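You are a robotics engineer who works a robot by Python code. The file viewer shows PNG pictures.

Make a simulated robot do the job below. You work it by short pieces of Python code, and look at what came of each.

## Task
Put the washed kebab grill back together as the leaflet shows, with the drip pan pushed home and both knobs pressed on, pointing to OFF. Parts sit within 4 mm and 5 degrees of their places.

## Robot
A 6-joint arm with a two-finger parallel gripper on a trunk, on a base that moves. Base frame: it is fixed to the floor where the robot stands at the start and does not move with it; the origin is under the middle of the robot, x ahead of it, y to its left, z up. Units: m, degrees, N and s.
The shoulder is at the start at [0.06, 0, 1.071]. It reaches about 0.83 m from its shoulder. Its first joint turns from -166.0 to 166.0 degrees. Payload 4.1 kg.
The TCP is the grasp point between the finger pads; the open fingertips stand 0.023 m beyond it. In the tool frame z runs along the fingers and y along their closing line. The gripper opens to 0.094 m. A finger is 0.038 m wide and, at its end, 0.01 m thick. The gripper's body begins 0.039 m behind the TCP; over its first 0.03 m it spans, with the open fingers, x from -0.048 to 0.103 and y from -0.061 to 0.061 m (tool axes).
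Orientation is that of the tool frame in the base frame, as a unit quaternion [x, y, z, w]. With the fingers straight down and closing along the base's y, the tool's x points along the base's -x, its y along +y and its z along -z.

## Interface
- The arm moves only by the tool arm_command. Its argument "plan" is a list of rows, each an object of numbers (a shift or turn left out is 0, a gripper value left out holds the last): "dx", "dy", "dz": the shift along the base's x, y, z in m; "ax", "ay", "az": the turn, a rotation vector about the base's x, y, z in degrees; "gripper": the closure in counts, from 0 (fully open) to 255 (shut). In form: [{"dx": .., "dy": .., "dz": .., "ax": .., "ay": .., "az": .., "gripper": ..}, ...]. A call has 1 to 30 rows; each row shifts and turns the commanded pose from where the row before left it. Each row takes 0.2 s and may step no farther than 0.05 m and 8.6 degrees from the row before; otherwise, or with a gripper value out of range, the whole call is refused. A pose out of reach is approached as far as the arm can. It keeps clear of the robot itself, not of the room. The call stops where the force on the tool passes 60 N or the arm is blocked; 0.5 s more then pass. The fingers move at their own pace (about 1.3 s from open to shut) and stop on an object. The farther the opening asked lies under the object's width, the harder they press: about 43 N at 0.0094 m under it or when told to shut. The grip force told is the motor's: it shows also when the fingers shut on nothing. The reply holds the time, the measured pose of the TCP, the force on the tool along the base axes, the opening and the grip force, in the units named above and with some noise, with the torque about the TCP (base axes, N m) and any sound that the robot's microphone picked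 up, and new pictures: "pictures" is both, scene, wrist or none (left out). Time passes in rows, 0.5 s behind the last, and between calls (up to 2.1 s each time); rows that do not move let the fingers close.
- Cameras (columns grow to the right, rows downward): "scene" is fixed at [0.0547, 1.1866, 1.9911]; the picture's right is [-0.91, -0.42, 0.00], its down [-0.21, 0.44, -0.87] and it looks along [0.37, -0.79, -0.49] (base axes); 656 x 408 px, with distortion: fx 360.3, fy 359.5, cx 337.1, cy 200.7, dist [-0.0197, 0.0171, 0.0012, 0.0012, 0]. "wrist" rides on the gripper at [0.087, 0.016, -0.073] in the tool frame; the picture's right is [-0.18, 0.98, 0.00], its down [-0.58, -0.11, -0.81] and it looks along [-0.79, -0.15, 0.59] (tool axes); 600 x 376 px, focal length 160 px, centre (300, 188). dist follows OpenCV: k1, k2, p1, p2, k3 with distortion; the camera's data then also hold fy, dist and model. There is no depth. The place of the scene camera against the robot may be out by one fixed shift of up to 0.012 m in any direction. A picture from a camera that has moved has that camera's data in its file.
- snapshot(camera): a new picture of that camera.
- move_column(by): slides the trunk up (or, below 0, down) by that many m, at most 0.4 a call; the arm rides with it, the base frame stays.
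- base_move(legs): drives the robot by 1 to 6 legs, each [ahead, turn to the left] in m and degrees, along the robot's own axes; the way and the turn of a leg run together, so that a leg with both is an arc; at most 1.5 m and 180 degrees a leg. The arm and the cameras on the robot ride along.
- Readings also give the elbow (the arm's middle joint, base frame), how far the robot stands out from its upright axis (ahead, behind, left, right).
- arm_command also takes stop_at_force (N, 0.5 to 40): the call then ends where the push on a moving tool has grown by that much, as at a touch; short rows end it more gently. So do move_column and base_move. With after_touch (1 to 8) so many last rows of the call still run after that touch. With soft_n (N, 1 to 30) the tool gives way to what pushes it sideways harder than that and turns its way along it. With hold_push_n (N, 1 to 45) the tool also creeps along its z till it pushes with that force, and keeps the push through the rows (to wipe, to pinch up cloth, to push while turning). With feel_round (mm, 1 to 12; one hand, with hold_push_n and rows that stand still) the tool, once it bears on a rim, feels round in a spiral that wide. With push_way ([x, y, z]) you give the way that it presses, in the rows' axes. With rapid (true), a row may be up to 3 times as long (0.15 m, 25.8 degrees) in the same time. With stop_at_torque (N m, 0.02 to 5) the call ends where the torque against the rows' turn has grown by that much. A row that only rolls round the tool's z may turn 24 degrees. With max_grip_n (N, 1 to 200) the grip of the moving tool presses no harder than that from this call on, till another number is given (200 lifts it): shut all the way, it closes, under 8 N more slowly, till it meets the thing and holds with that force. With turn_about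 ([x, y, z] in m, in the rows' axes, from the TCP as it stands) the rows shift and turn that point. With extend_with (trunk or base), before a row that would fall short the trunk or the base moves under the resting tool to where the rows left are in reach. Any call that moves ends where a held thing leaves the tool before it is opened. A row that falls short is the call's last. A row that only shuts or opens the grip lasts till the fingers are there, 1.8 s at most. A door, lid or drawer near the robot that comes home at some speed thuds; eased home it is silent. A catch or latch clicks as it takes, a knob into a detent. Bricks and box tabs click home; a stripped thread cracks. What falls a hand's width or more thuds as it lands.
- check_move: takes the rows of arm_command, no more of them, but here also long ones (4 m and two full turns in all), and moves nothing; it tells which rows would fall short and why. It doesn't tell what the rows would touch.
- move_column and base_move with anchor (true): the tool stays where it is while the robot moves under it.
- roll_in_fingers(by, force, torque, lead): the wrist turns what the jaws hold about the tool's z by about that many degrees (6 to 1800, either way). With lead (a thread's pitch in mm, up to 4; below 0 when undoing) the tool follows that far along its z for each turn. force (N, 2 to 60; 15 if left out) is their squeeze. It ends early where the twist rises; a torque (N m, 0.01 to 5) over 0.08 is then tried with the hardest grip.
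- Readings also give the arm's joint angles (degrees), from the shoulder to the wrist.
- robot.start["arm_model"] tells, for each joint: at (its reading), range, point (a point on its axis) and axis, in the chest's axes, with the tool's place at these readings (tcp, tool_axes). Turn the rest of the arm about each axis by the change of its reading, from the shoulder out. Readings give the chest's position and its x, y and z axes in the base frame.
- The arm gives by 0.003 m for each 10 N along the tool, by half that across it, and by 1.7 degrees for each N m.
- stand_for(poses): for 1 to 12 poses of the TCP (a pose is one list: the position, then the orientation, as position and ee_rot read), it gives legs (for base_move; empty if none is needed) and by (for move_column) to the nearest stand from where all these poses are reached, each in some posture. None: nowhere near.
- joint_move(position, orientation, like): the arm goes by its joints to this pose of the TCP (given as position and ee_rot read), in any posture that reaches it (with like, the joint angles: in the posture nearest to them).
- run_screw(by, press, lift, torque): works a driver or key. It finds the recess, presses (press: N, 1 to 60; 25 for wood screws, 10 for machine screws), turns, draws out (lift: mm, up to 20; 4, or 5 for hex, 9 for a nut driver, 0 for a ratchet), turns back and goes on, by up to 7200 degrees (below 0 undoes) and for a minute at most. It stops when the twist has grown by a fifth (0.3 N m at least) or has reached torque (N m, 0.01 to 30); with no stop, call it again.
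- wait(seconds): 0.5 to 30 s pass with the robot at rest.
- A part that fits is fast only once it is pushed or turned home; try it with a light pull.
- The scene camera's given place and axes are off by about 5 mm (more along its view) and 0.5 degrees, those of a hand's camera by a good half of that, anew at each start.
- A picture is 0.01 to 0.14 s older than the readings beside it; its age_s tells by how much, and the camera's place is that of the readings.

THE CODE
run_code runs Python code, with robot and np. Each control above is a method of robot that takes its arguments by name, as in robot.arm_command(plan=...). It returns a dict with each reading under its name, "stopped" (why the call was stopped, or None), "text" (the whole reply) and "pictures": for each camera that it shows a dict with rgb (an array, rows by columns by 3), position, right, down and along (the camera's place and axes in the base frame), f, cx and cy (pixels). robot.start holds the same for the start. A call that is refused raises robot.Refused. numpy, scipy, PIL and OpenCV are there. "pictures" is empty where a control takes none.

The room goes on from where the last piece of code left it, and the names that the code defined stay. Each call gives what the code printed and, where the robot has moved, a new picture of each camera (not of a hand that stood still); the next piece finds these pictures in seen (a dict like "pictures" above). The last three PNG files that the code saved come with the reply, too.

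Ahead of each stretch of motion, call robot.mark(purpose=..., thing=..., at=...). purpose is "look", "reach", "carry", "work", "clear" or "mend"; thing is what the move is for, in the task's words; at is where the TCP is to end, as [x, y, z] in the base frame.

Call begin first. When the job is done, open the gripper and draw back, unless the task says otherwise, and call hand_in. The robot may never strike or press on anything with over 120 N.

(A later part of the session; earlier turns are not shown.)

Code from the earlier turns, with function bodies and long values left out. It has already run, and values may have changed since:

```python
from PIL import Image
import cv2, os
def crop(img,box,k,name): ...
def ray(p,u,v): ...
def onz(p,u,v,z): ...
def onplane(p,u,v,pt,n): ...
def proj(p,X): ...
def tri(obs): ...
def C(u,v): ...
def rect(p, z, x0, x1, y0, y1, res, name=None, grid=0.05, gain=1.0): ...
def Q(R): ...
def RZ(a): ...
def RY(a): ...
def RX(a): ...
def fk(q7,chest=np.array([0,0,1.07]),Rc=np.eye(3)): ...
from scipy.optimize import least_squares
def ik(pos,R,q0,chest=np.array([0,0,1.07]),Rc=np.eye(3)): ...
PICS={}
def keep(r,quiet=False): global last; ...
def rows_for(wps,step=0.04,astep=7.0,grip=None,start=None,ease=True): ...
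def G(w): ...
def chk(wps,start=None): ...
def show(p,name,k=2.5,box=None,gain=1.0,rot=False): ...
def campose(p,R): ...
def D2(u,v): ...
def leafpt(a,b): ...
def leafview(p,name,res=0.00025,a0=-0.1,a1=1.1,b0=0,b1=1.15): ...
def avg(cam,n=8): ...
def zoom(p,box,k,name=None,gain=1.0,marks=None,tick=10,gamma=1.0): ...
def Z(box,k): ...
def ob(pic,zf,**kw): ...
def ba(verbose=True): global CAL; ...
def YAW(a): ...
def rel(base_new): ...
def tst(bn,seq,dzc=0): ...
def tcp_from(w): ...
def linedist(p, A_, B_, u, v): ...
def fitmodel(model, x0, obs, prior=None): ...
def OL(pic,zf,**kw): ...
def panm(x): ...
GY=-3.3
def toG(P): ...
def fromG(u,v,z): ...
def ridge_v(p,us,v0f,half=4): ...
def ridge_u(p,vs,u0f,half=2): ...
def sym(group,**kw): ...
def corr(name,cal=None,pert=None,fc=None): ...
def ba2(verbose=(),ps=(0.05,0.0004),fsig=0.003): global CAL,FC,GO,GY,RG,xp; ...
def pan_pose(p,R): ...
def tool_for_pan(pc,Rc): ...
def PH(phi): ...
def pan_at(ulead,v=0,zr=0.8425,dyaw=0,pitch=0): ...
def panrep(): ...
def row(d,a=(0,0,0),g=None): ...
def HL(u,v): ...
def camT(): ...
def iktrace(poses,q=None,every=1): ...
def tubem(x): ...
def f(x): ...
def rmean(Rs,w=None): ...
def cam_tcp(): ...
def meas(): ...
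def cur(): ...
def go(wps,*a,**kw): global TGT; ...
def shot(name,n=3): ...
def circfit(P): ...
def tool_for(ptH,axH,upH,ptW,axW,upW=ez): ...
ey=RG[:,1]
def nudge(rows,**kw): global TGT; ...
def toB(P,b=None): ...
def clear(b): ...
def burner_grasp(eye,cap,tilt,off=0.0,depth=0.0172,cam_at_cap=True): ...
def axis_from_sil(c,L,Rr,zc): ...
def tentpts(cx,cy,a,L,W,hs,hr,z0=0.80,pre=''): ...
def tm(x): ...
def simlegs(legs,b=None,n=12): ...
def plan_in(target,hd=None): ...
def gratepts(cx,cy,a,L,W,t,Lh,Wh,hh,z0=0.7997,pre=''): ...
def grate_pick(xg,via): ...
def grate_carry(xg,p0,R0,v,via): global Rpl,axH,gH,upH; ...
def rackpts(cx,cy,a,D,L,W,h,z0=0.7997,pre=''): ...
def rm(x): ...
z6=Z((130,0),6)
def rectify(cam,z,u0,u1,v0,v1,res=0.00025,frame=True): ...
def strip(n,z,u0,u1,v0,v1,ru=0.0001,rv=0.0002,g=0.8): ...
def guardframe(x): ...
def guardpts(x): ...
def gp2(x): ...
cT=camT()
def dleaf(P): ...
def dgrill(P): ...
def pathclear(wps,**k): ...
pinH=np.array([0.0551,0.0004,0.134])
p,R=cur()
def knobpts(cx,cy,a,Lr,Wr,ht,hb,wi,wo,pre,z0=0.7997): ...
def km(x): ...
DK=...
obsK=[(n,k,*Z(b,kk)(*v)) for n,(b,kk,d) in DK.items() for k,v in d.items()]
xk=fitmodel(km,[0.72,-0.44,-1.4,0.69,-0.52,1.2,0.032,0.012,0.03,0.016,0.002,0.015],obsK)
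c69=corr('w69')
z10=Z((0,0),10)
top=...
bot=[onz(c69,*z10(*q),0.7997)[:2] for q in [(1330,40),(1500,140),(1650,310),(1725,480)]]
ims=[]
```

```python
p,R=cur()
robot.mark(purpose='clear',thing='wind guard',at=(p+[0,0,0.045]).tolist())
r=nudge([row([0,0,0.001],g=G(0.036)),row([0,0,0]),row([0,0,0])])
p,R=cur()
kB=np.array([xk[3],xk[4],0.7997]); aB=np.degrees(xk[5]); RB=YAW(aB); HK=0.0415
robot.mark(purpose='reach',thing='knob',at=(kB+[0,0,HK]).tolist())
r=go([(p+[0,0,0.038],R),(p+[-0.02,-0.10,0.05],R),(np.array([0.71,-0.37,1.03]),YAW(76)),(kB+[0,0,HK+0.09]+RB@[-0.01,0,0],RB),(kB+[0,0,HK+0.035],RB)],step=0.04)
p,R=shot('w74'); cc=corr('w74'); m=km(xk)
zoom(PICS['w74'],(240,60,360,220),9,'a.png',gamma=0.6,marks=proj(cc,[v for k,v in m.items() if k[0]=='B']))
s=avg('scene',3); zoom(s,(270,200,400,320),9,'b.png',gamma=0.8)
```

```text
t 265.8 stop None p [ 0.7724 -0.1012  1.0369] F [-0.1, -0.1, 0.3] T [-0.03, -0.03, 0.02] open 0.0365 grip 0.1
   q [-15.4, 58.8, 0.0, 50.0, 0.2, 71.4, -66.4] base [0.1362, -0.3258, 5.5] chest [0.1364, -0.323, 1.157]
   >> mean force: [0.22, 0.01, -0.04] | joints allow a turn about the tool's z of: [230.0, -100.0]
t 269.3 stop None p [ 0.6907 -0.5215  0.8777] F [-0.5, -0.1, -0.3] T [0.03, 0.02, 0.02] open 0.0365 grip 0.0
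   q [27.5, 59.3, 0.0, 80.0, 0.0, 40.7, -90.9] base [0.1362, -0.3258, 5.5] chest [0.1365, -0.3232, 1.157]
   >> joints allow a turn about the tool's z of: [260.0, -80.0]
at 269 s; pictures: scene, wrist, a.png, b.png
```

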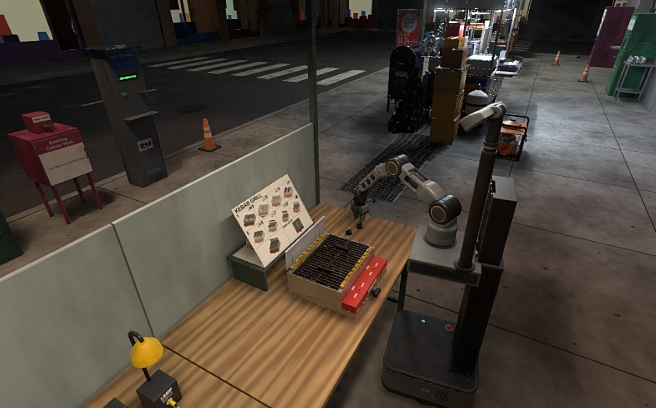

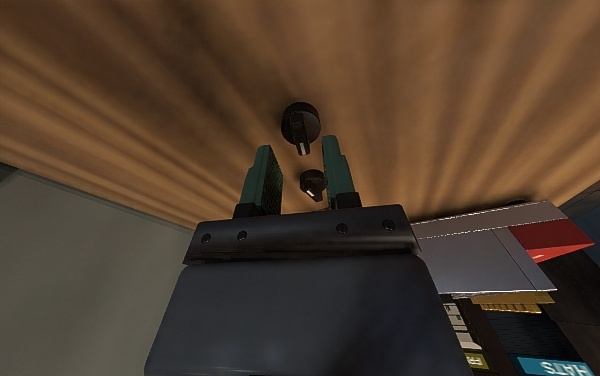

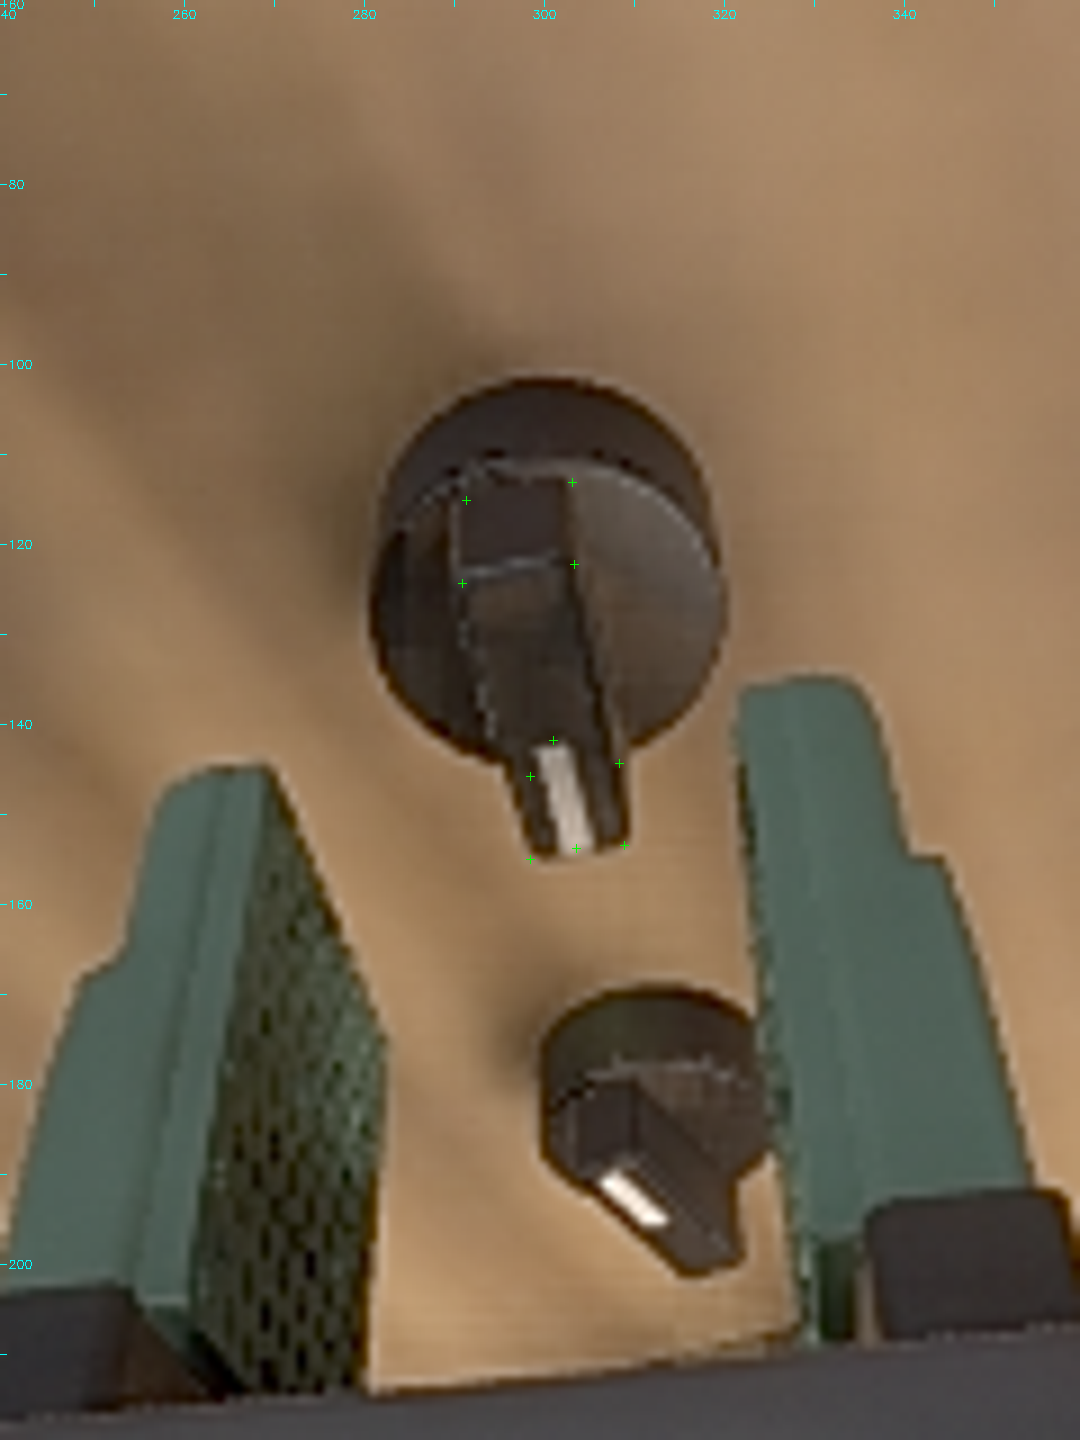

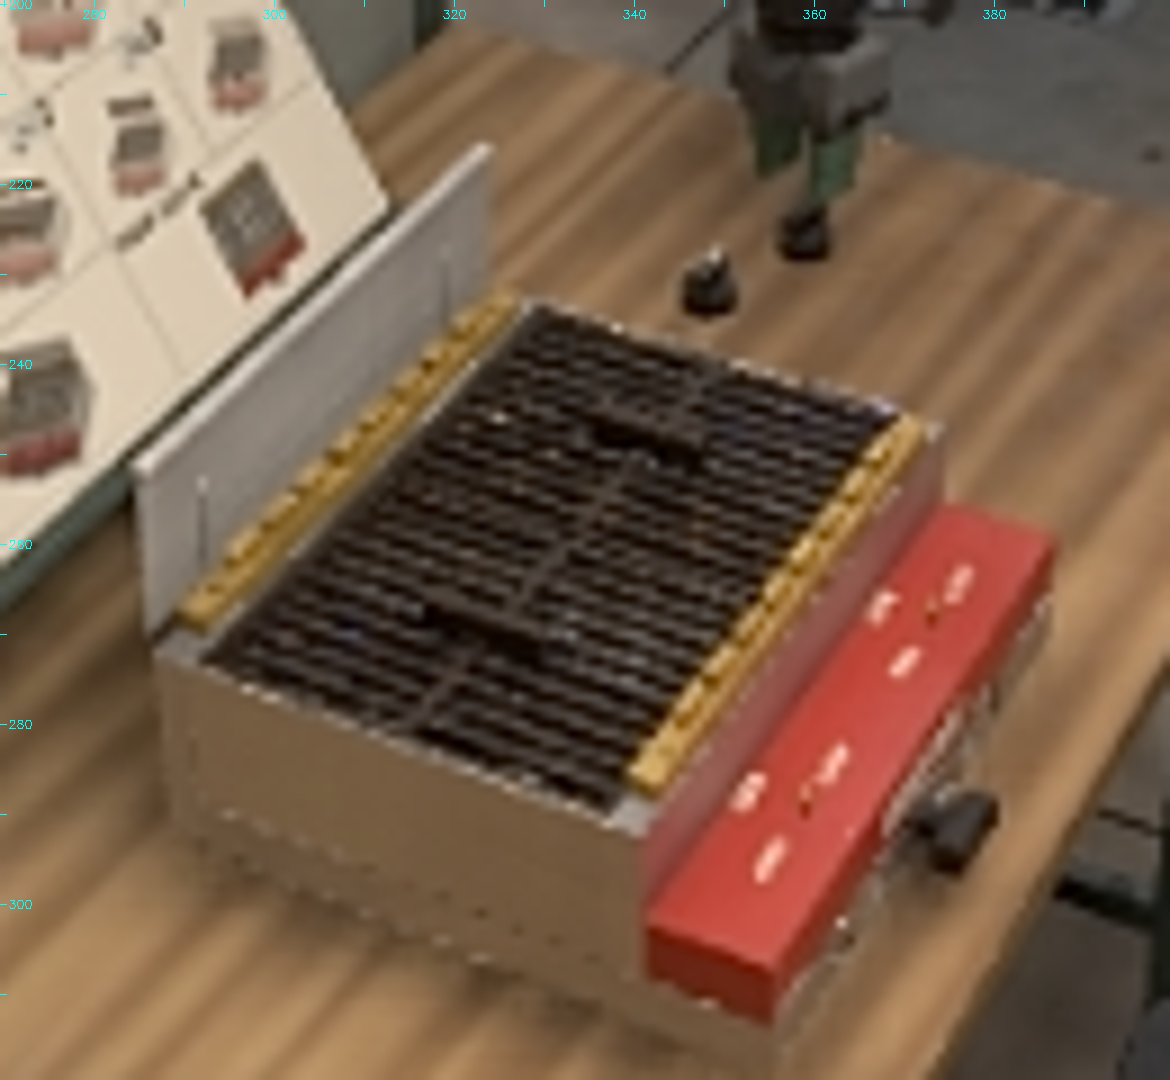

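```python
z9=Z((240,60),9)
base=[onz(cc,*z9(*q),0.7997+0.0159)[:2] for q in [(369,610),(392,700),(450,750),(650,738),(705,680),(724,590),(690,510),(610,464),(420,503)]]
print(circfit(np.array(base)) if True else '', kB)
pk=kB+[0,0,HK]+RB@[0.0003,-0.0002,0]
r=go([(pk+[0,0,0.008],RB)],step=0.015)
r=go([(pk,RB)],step=0.004,stop_at_force=4)
if not r['stopped']:
    r=nudge([row([0,0,0],g=255)])
    p,R=shot('w75'); print(p,R)
    zoom(PICS['w75'],(250,100,350,220),12,'a.png',gamma=0.55)
```

```text
(array([ 0.6883, -0.5219]), np.float64(0.018664547318101805)) [ 0.6889 -0.5201  0.7997]
t 270.2 stop None p [ 0.6899 -0.5196  0.8487] F [0.7, 0.0, 0.4] T [0.03, 0.02, -0.03] open 0.0365 grip 0.0
   q [27.4, 63.0, 0.0, 78.4, 0.0, 38.5, -90.8] base [0.1362, -0.3258, 5.5] chest [0.1362, -0.3231, 1.157]
   >> joints allow a turn about the tool's z of: [260.0, -80.0]
t 270.9 stop None p [ 0.6895 -0.5212  0.8417] F [-0.8, 0.5, 0.4] T [-0.02, 0.01, -0.03] open 0.0365 grip 0.1
   q [27.5, 64.0, 0.0, 78.0, 0.0, 37.9, -90.9] base [0.1362, -0.3258, 5.5] chest [0.1364, -0.3232, 1.157]
   >> joints allow a turn about the tool's z of: [260.0, -80.0]
t 271.9 stop None p [ 0.6895 -0.5212  0.8416] F [-0.4, 0.6, -0.2] T [0.0, -0.01, 0.0] open 0.011 grip 42.6
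   q [27.5, 64.0, 0.0, 78.0, 0.0, 37.9, -90.9] base [0.1362, -0.3258, 5.5] chest [0.1364, -0.3232, 1.157]
   >> mean force: [0.09, 0.03, -0.01] | joints allow a turn about the tool's z of: [260.0, -80.0]
[ 0.6889 -0.5207  0.8414] [[-0.3656 -0.9308  0.002 ]
 [-0.9308  0.3656 -0.0006]
 [-0.0002 -0.0021 -1.    ]]
at 272 s; pictures: scene, wrist, a.png
```

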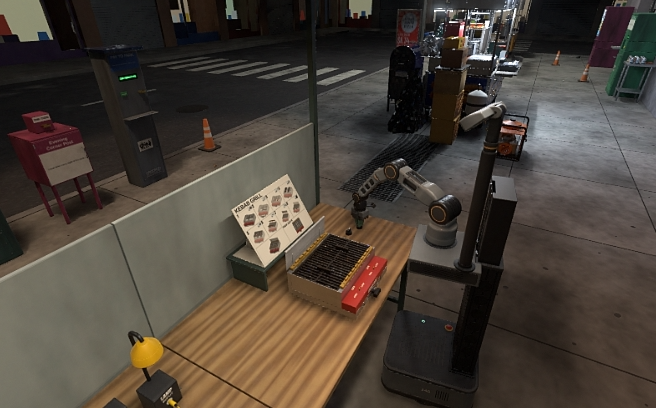

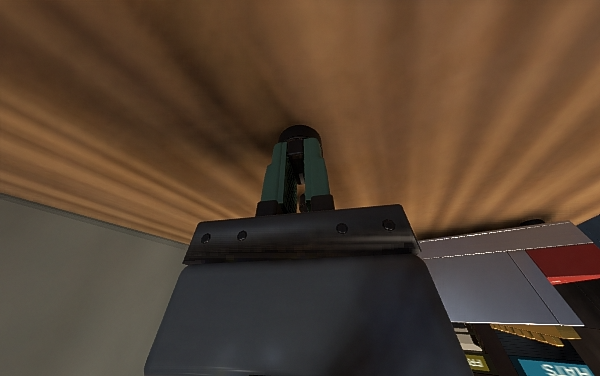

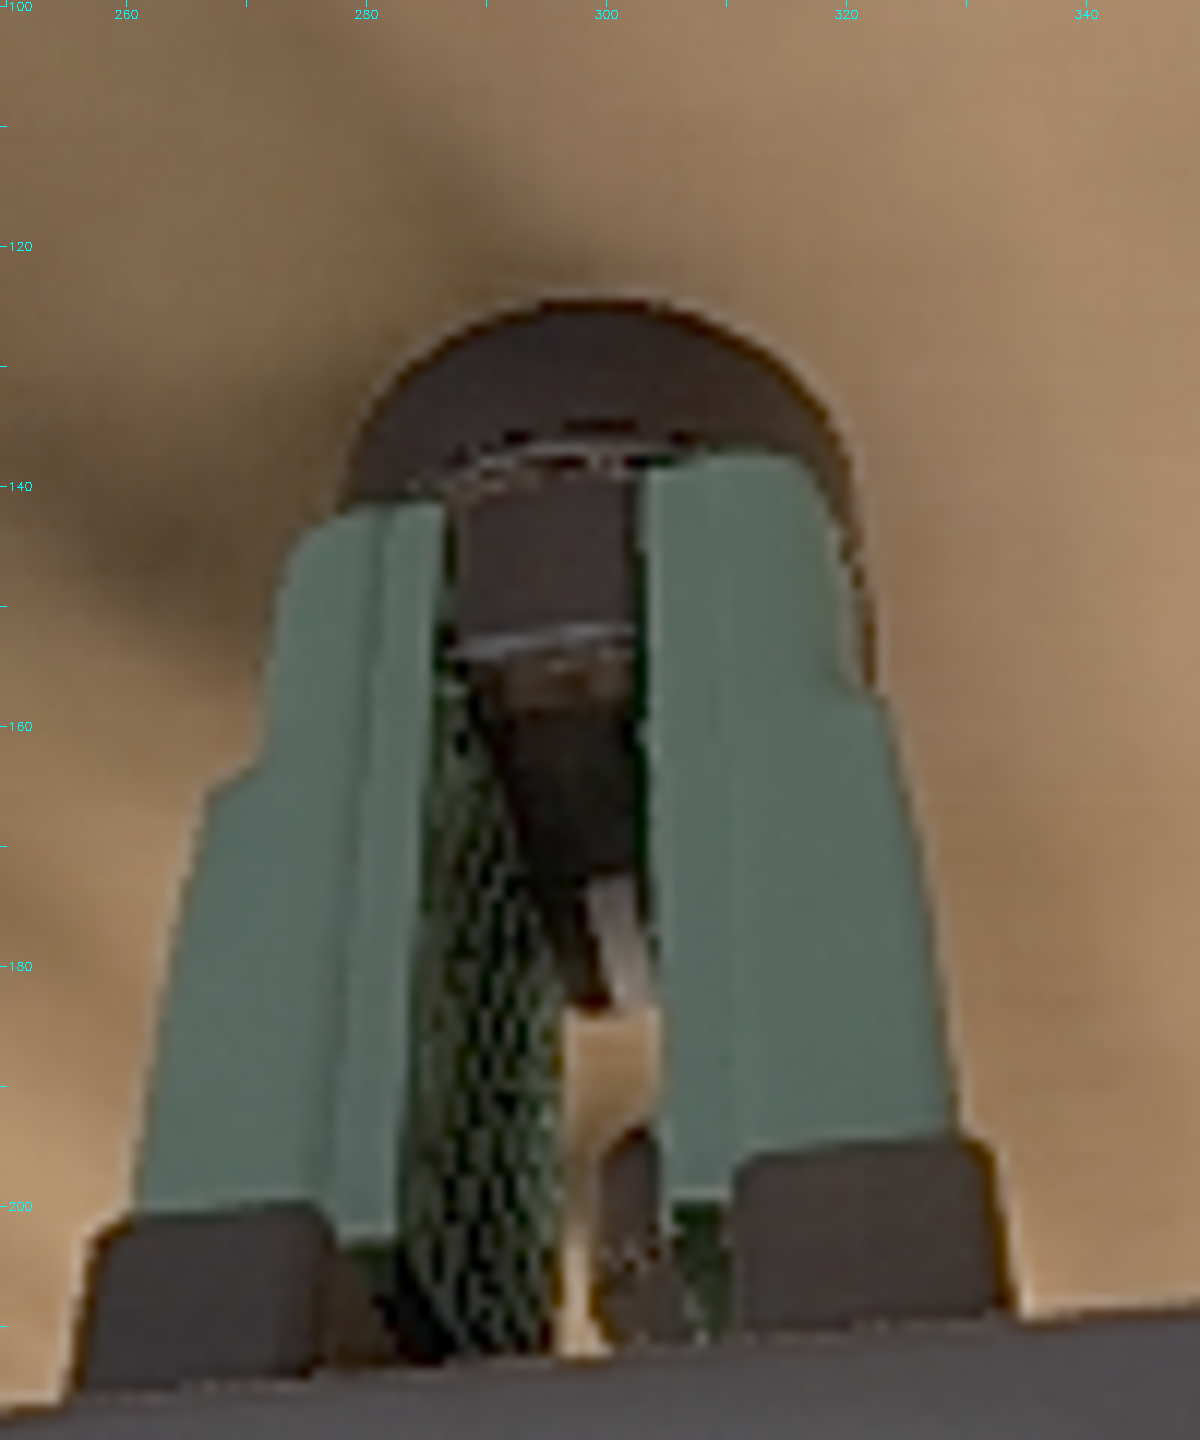

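```python
z12=Z((250,100),12)
def knob_in_hand(rim,tail,tip,zb):
    b=np.array([onz(cT,*z12(*q),zb)[:2] for q in rim]); 
    s=least_squares(lambda c:np.linalg.norm(b-c,axis=1)-0.0185,[0,0]); 
    t=onz(cT,*z12(*tail),zb-0.0297); f=onz(cT,*z12(*tip),zb-0.0297)
    print('rim',s.x,'free',circfit(b),'ridge',t,f,(t+f)/2,np.linalg.norm(t-f)); return s.x,(t+f)[:2]/2
a_,b_=knob_in_hand([(360,420),(430,340),(520,302),(600,293),(700,312),(790,370),(845,450)],(545,640),(627,1010),0.0417)
kH=np.r_[(a_+b_)/2,0.0417]; print(kH)
Rs=YAW(GY); SL=fromG(-0.1747,0.08,0.896)
pst=SL-Rs@kH
robot.mark(purpose='carry',thing='knob',at=(pst+[0,0,-0.012]).tolist())
p,R=cur()
wps=[(p+[-0.005,0.005,0.04],R),(np.array([0.58,-0.40,0.99]),YAW(40)),(np.array([0.475,-0.17,1.02]),YAW(8)),(pst+[0,-0.02,0.062],Rs),(pst+[0,0,0.048],Rs)]
rows,poses=rows_for(wps,0.04,7); iktrace(poses,every=3)
for p_,R_ in poses: print(round(dgrill(p_+R_@kH),3),end=' ')
print(np.round(toG(pst),4))
```

```text
rim [ 0.0012 -0.0004] free (array([ 0.0011, -0.0005]), np.float64(0.018646057823364582)) ridge [ 0.0169 -0.0006  0.012 ] [-0.0183 -0.0018  0.012 ] [-0.0007 -0.0012  0.012 ] 0.03521606665158106
[ 0.0003 -0.0008  0.0417]
[ 0.687 -0.519  0.861] [ 27.  61.  80.   0.  39. -91.] 0.0
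[ 0.639 -0.471  0.949] [ 24.  41. 101.  -0.  38. -73.] 0.0
[ 0.573 -0.389  0.993] [ 16.  24. 121.   0.  35. -49.] 0.0
[ 0.515 -0.29   1.012] [  0.  13. 134.   0.  33. -19.] 0.0
[ 0.477 -0.182  1.02 ] [-21.  11. 135.   0.  34.  16.] 0.0
[ 0.464 -0.067  1.016] [-38.  19. 124.   0.  37.  41.] 0.0
[0.459 0.047 0.998] [-49.  32. 106.   0.  42.  57.] 0.0
[0.459 0.062 0.986] [-50.  36. 103.   0.  42.  59.] 0.0
0.307 0.299 0.283 0.262 0.239 0.213 0.184 0.153 0.122 0.089 0.057 0.028 0.022 0.024 0.027 0.03 0.032 0.034 0.036 0.037 [-0.1744  0.0808  0.9377]
at 272 s; pictures: none, as the robot has not moved
```

```python
kH=np.array([0.0009,-0.0004,0.0417]); pst=SL-Rs@kH
wps=[(p+[-0.005,0.005,0.04],R),(np.array([0.58,-0.40,0.99]),YAW(40)),(np.array([0.47,-0.17,1.025]),YAW(8)),(pst+[0,-0.02,0.062],Rs),(pst+[0,0,0.048],Rs)]
r=go(wps,step=0.04,astep=7)
p,R=shot('w76'); cc=corr('w76')
zoom(PICS['w76'],(240,80,370,200),12,'a.png',gamma=0.7,marks=proj(cc,[SL,SL-[0,0,0.013]]))
print(toG(p+R@kH),R)
```

```text
t 276.3 stop None p [0.4579 0.0607 0.9845] F [0.4, 0.3, -0.7] T [0.0, -0.01, -0.02] open 0.011 grip 42.7
   q [-50.1, 35.7, 0.0, 102.8, 0.0, 41.7, 58.5] base [0.1362, -0.3258, 5.5] chest [0.1364, -0.3229, 1.157]
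   >> joints allow a turn about the tool's z of: [110.0, -230.0]
[-0.1748  0.0797  0.9434] [[-0.9984  0.0562 -0.0003]
 [ 0.0562  0.9984 -0.0019]
 [ 0.0002 -0.0019 -1.    ]]
at 276 s; pictures: scene, wrist, a.png
```

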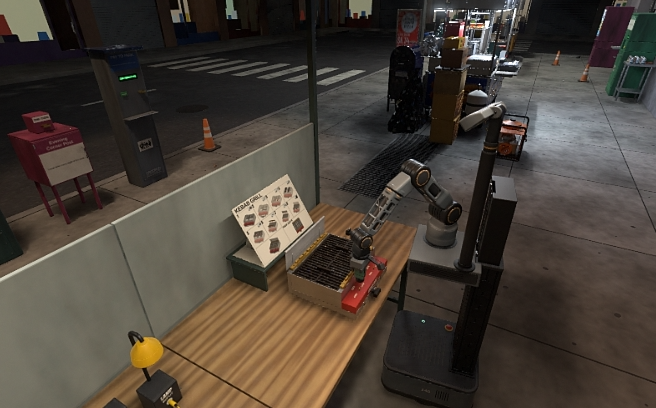

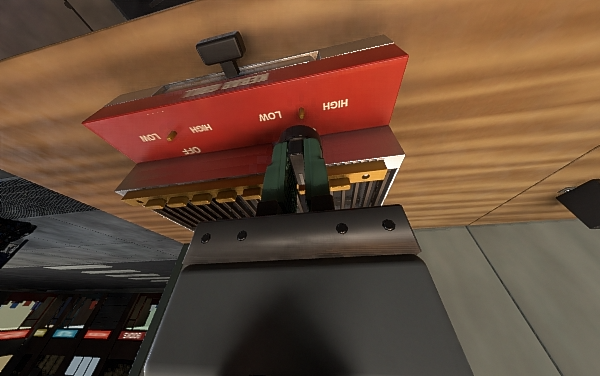

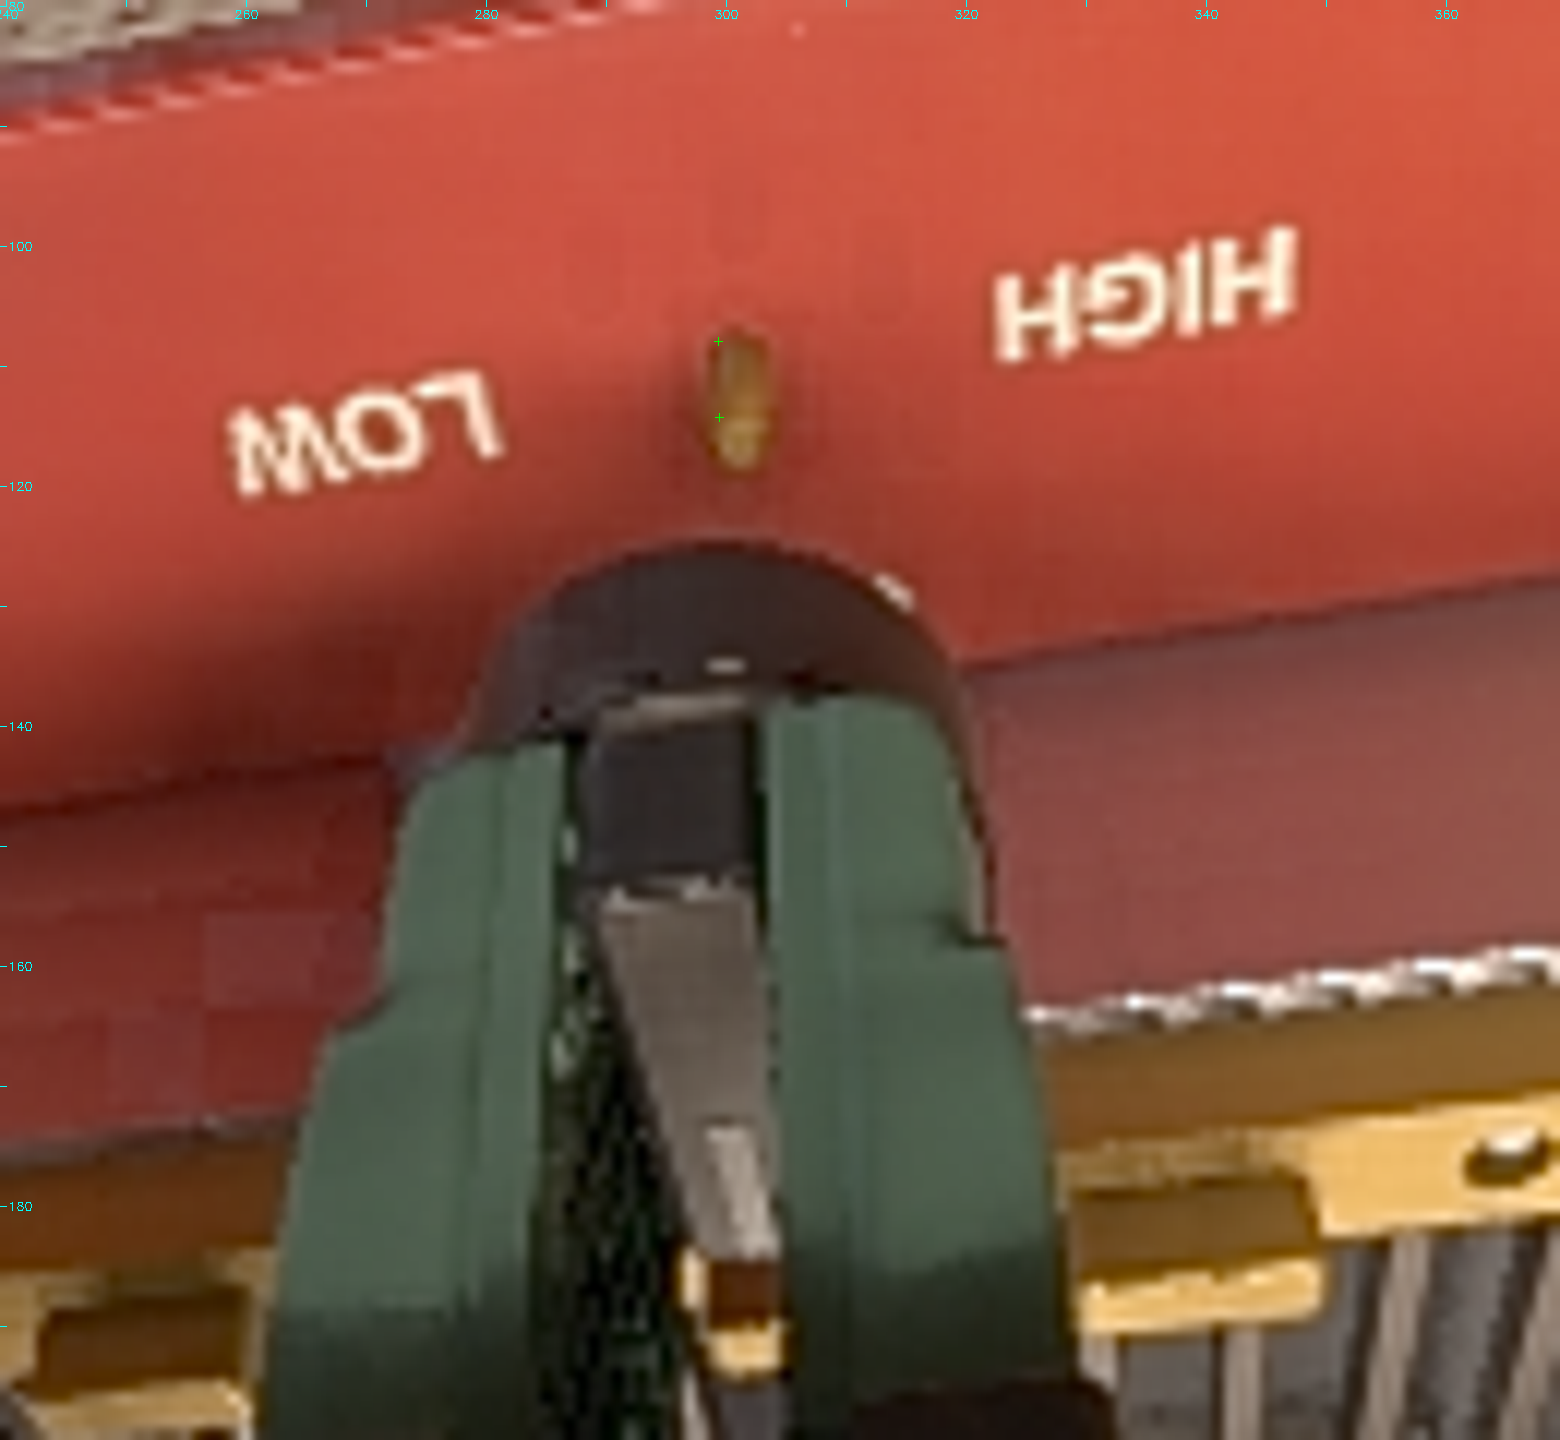

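```python
zoom(PICS['w76'],(130,100,230,165),18,'a.png',gamma=0.8)
zoom(PICS['w76'],(255,90,355,130),18,'b.png',gamma=0.8)
zz=Z((240,80),12)
print('base',toG(onz(cc,*zz(738,357),0.883)),'top',[toG(onz(cc,*zz(740,446),z)).round(4) for z in (0.896,0.898)])
print('hole',toG(onz(cc,*zz(1507,1157),0.9486)))
```

```text
base [-0.1729  0.0815  0.883 ] top [array([-0.1718,  0.0813,  0.896 ]), array([-0.1729,  0.0815,  0.898 ])]
hole [-0.125   0.1409  0.9486]
at 276 s; pictures: a.png, b.png
```

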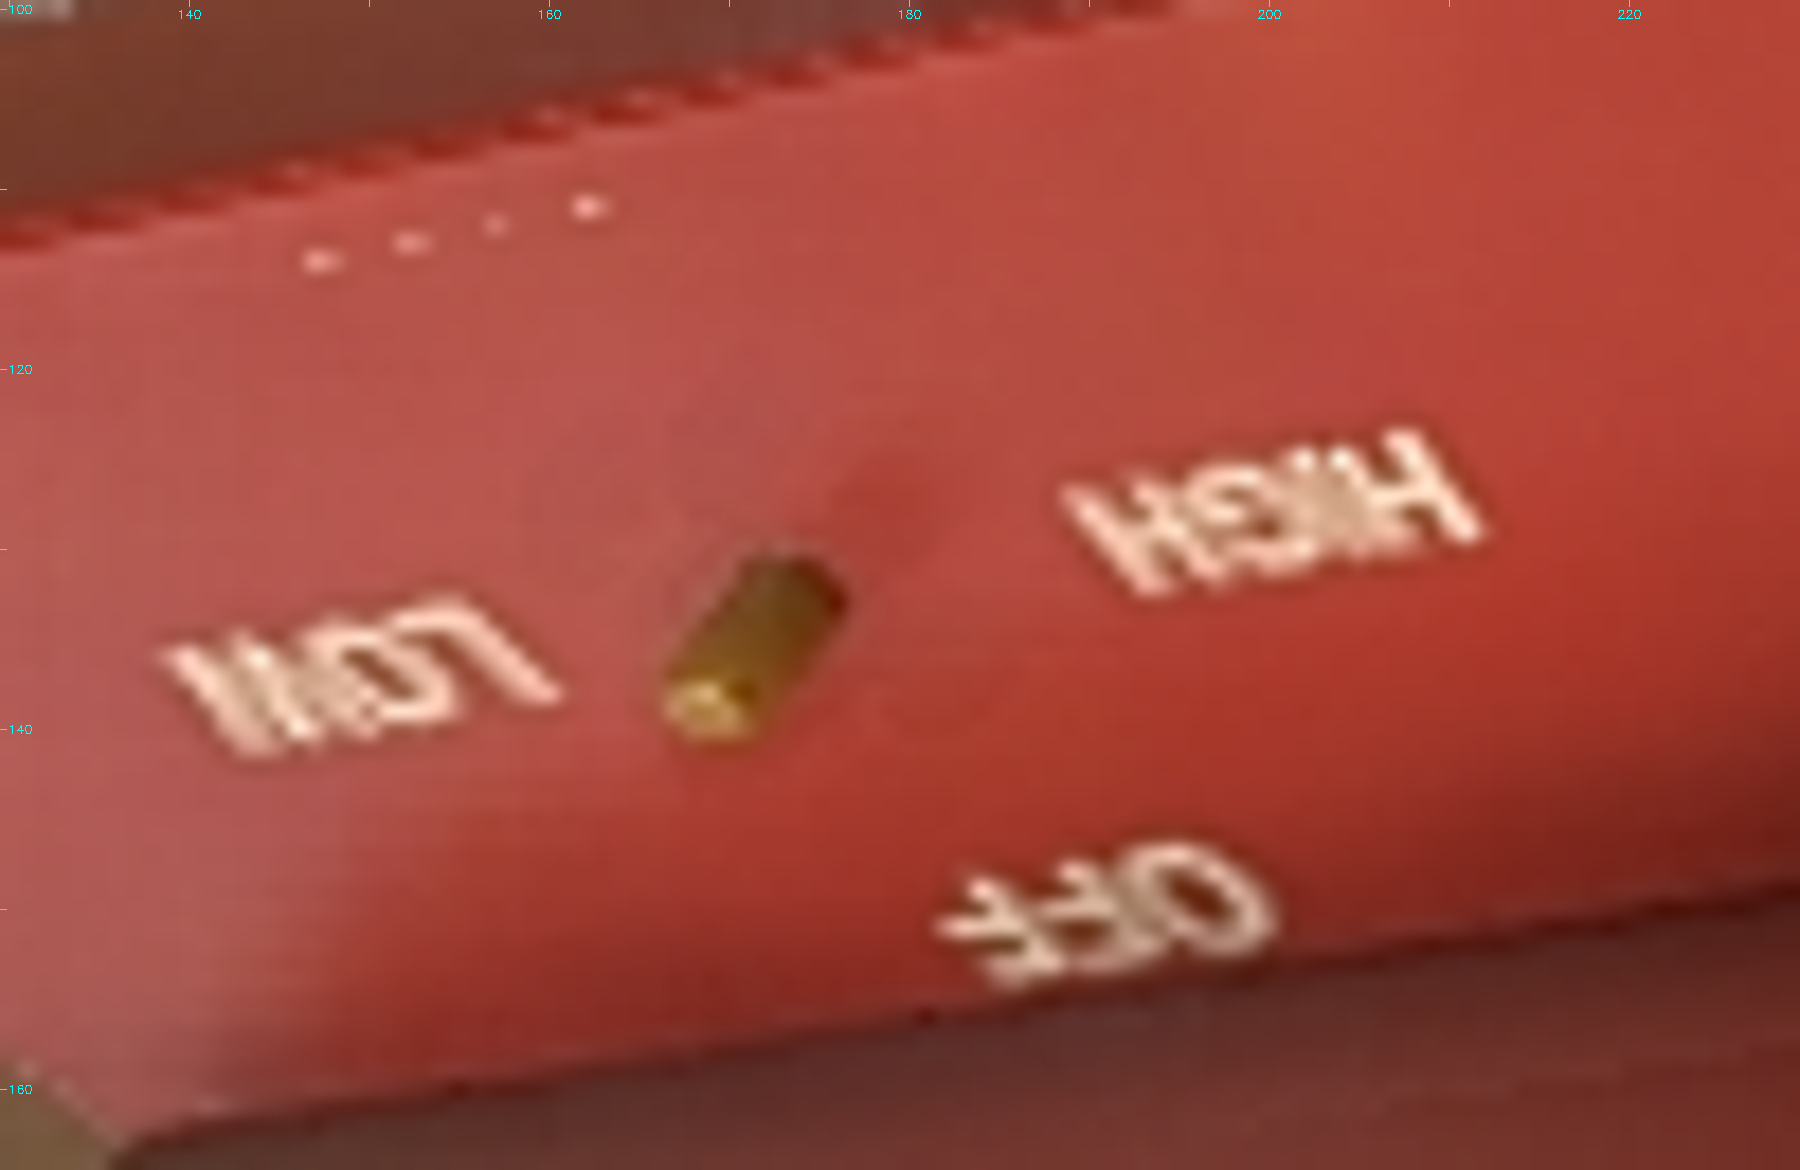

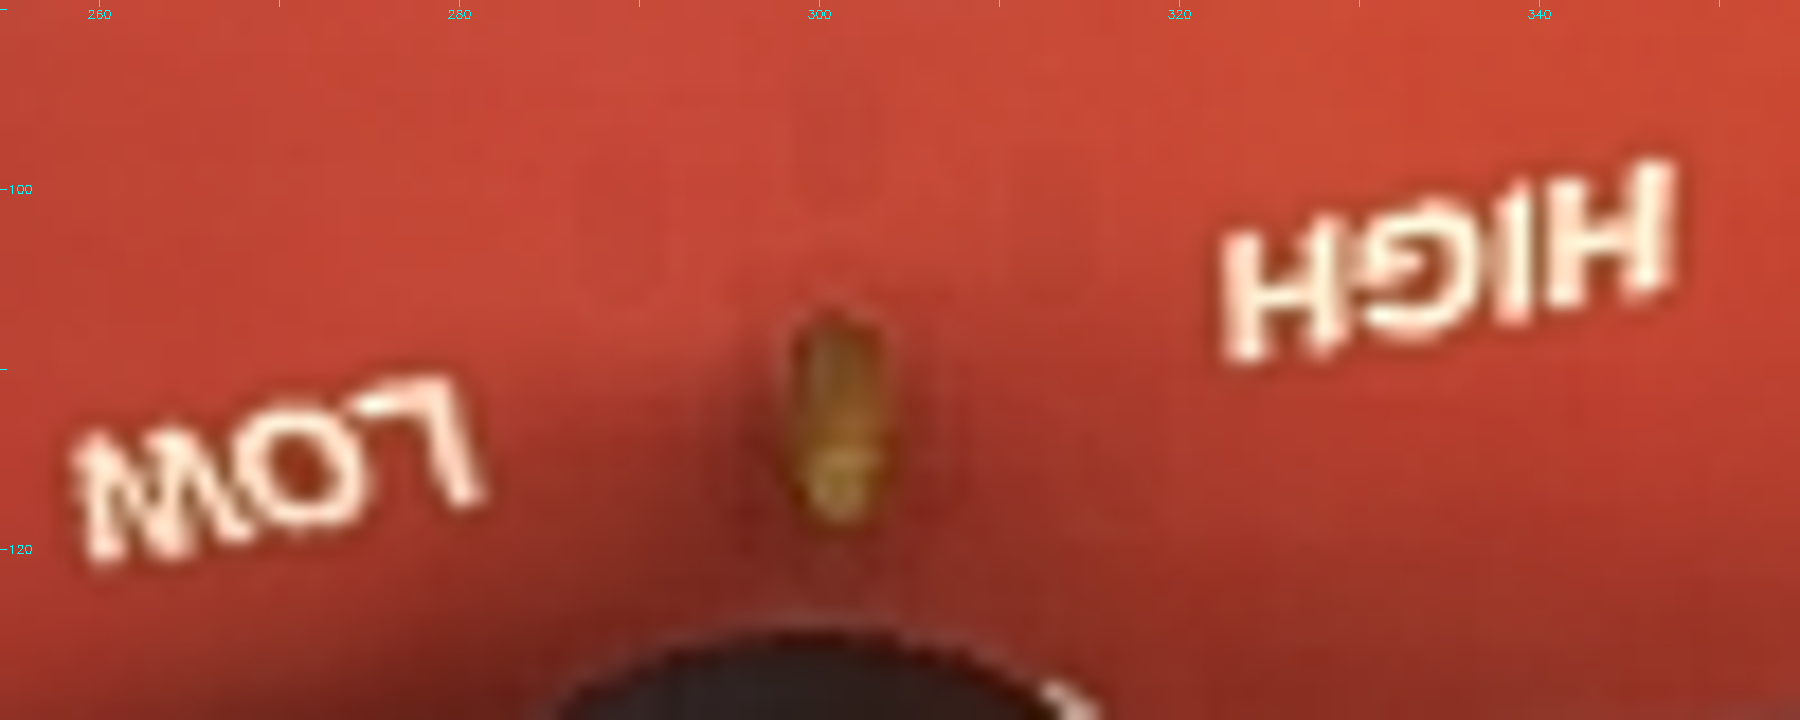

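```python
zA=Z((130,100),18); zB=Z((255,90),18)
pairs={'O':((383,676),(297,467)),'Hout':((1435,485),(1650,228)),'Hin':((1112,540),(1246,298)),'Ltip':((543,693),(468,497))}
for z in (0.883,0.885):
    for k,(a,b) in pairs.items():
        A=toG(onz(cc,*zA(*a),z)); B=toG(onz(cc,*zB(*b),z)); print(z,k,A.round(4),B.round(4),round(np.linalg.norm(A-B),4))
for z in (0.896,0.898,0.900):
    A=toG(onz(cc,*zA(707,711),z)); B=toG(onz(cc,*zB(838,489),z)); print(z,A.round(4),B.round(4),round(np.linalg.norm(A-B),4))
print('bases',toG(onz(cc,*zA(795,590),0.883)),toG(onz(cc,*zB(837,358),0.883)))
print('OFF',toG(onz(cc,*zA(1105,912),0.883)))
print(tri([(cc,*zA(707,711)),(corr('w63'),*z6(1107,681))]), toG(tri([(cc,*zA(707,711)),(corr('w63'),*z6(1107,681))])[0]))
```

```text
0.883 O [-0.1719 -0.1142  0.883 ] [-0.172   0.0466  0.883 ] 0.1608
0.883 Hout [-0.1721 -0.0313  0.883 ] [-0.1718  0.1302  0.883 ] 0.1615
0.883 Hin [-0.1723 -0.0555  0.883 ] [-0.172   0.1064  0.883 ] 0.1619
0.883 Ltip [-0.1686 -0.1043  0.883 ] [-0.1681  0.0567  0.883 ] 0.161
0.885 O [-0.173  -0.1118  0.885 ] [-0.1731  0.0471  0.885 ] 0.1589
0.885 Hout [-0.1732 -0.0298  0.885 ] [-0.1729  0.1298  0.885 ] 0.1596
0.885 Hin [-0.1733 -0.0538  0.885 ] [-0.173   0.1063  0.885 ] 0.16
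0.885 Ltip [-0.1697 -0.102   0.885 ] [-0.1692  0.0571  0.885 ] 0.1591
0.896 [-0.1726 -0.0799  0.896 ] [-0.1718  0.0812  0.896 ] 0.1612
0.898 [-0.1737 -0.0778  0.898 ] [-0.173   0.0814  0.898 ] 0.1592
0.9 [-0.1748 -0.0756  0.9   ] [-0.1741  0.0816  0.9   ] 0.1572
bases [-0.1728 -0.0798  0.883 ] [-0.1728  0.0814  0.883 ]
OFF [-0.1435 -0.0794  0.883 ]
(array([ 0.4511, -0.0966,  0.8975]), array([0.0002, 0.0002])) [-0.1732 -0.0782  0.8975]
at 276 s; pictures: none, as the robot has not moved
```

```python
SLm=fromG(-0.173,0.0814,0.8973); P=p+R@kH; d=SLm-P; print(d)
r=go([(p+[d[0],d[1],-0.018],Rs),(p+[d[0],d[1],d[2]+0.006],Rs)],step=0.015)
r=nudge([row([0,0,-0.002])]*10,stop_at_force=5)
p,R=shot('w77'); cc=corr('w77'); print(toG(p+R@kH))
zoom(PICS['w77'],(215,110,395,200),10,'a.png',gamma=0.7,marks=proj(cc,[fromG(-0.1727,0.0469,0.8843),fromG(-0.1725,0.130,0.8843),fromG(-0.1727,0.1063,0.8843)]))
```

```text
[ 0.0019  0.0016 -0.0461]
t 277.6 stop None p [0.4608 0.0636 0.9449] F [0.7, -0.5, -0.1] T [-0.02, -0.02, -0.01] open 0.011 grip 43.1
   q [-49.8, 41.0, 0.0, 101.9, 0.7, 37.0, 57.6] base [0.1362, -0.3258, 5.5] chest [0.1364, -0.323, 1.157]
   >> joints allow a turn about the tool's z of: [110.0, -230.0]
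t 279.3 stop stopped in row 6: the force on the tool changed by as much as was asked; the commanded pose now lies on the row's line, as far along as the tool got p [0.4616 0.0642 0.9361] F [-0.2, -2.9, 0.7] T [-0.12, 0.08, -0.03] open 0.011 grip 43.1
   q [-49.9, 42.1, 0.0, 101.7, 0.7, 36.4, 57.7] base [0.1361, -0.3258, 5.5] chest [0.1361, -0.3233, 1.157]
   >> joints allow a turn about the tool's z of: [110.0, -230.0] | stopped in row 6: the force on the tool changed by as much as was asked; the commanded pose now lies on the row's line, as far along as the tool got
[-0.1734  0.0814  0.8953]
at 279 s; pictures: scene, wrist, a.png
```

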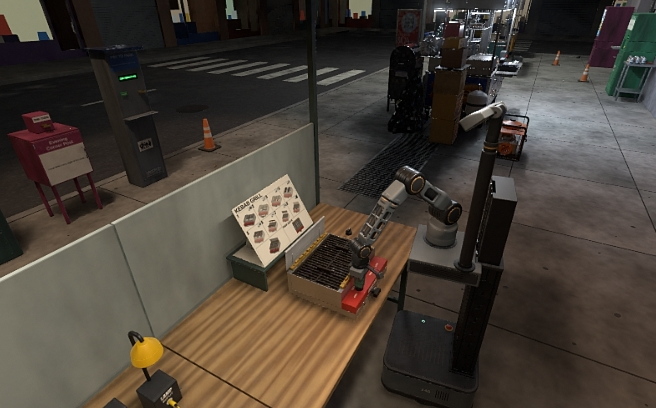

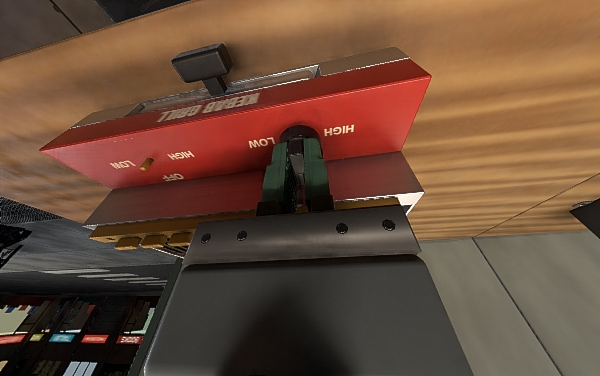

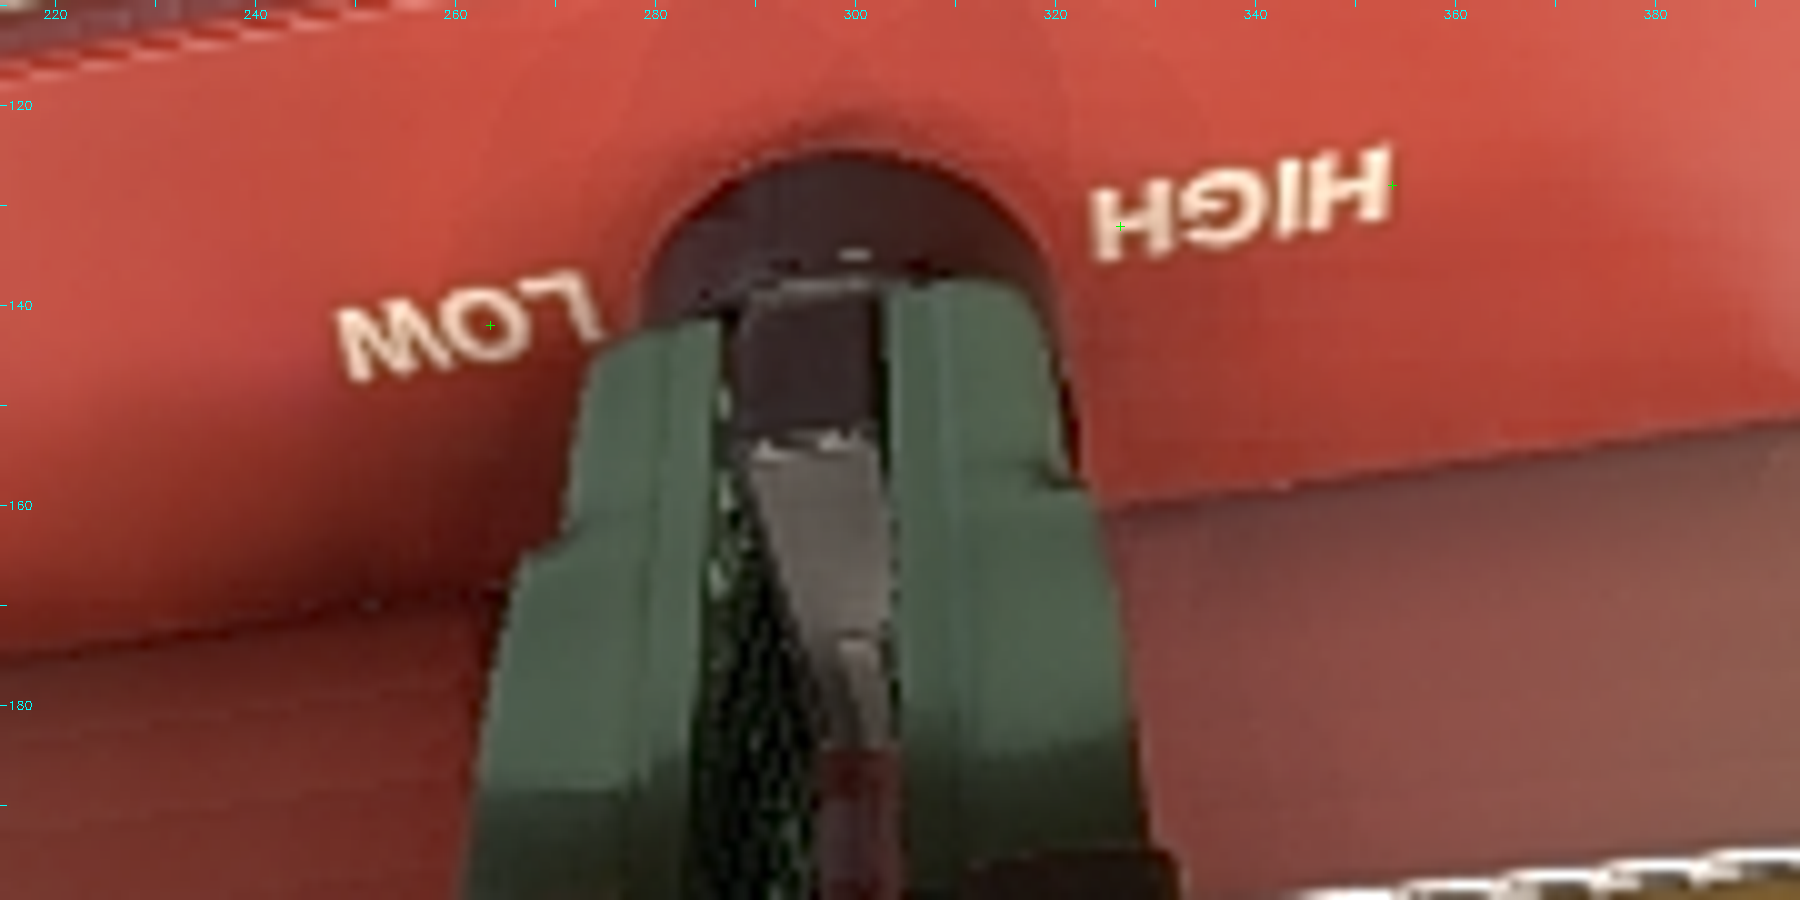

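```python
robot.mark(purpose='work',thing='knob',at=(p+[0,0,-0.011]).tolist())
r=nudge([row(-0.0009*ey+[0,0,-0.001])]+[row([0,0,-0.002])]*8,stop_at_force=14)
p,R=shot('w78'); cc=corr('w78'); print(toG(p+R@kH))
zoom(PICS['w78'],(215,110,395,200),10,'a.png',gamma=0.7,marks=proj(cc,[fromG(-0.1727,0.0469,0.8843),fromG(-0.1725,0.130,0.8843),fromG(-0.1727,0.1063,0.8843)]))
```

```text
t 281.9 stop stopped in row 9: the force on the tool changed by as much as was asked; the commanded pose now lies on the row's line, as far along as the tool got p [0.4599 0.0629 0.9269] F [-3.4, -1.0, 1.4] T [0.0, -0.02, -0.03] open 0.011 grip 42.8
   q [-50.0, 43.3, 0.0, 101.8, 0.2, 34.9, 58.3] base [0.1361, -0.3258, 5.5] chest [0.136, -0.3231, 1.1569]
   >> joints allow a turn about the tool's z of: [110.0, -230.0] | heard: snap | stopped in row 9: the force on the tool changed by as much as was asked; the commanded pose now lies on the row's line, as far along as the tool got
[-0.175   0.0809  0.8855]
at 282 s; pictures: scene, wrist, a.png
```

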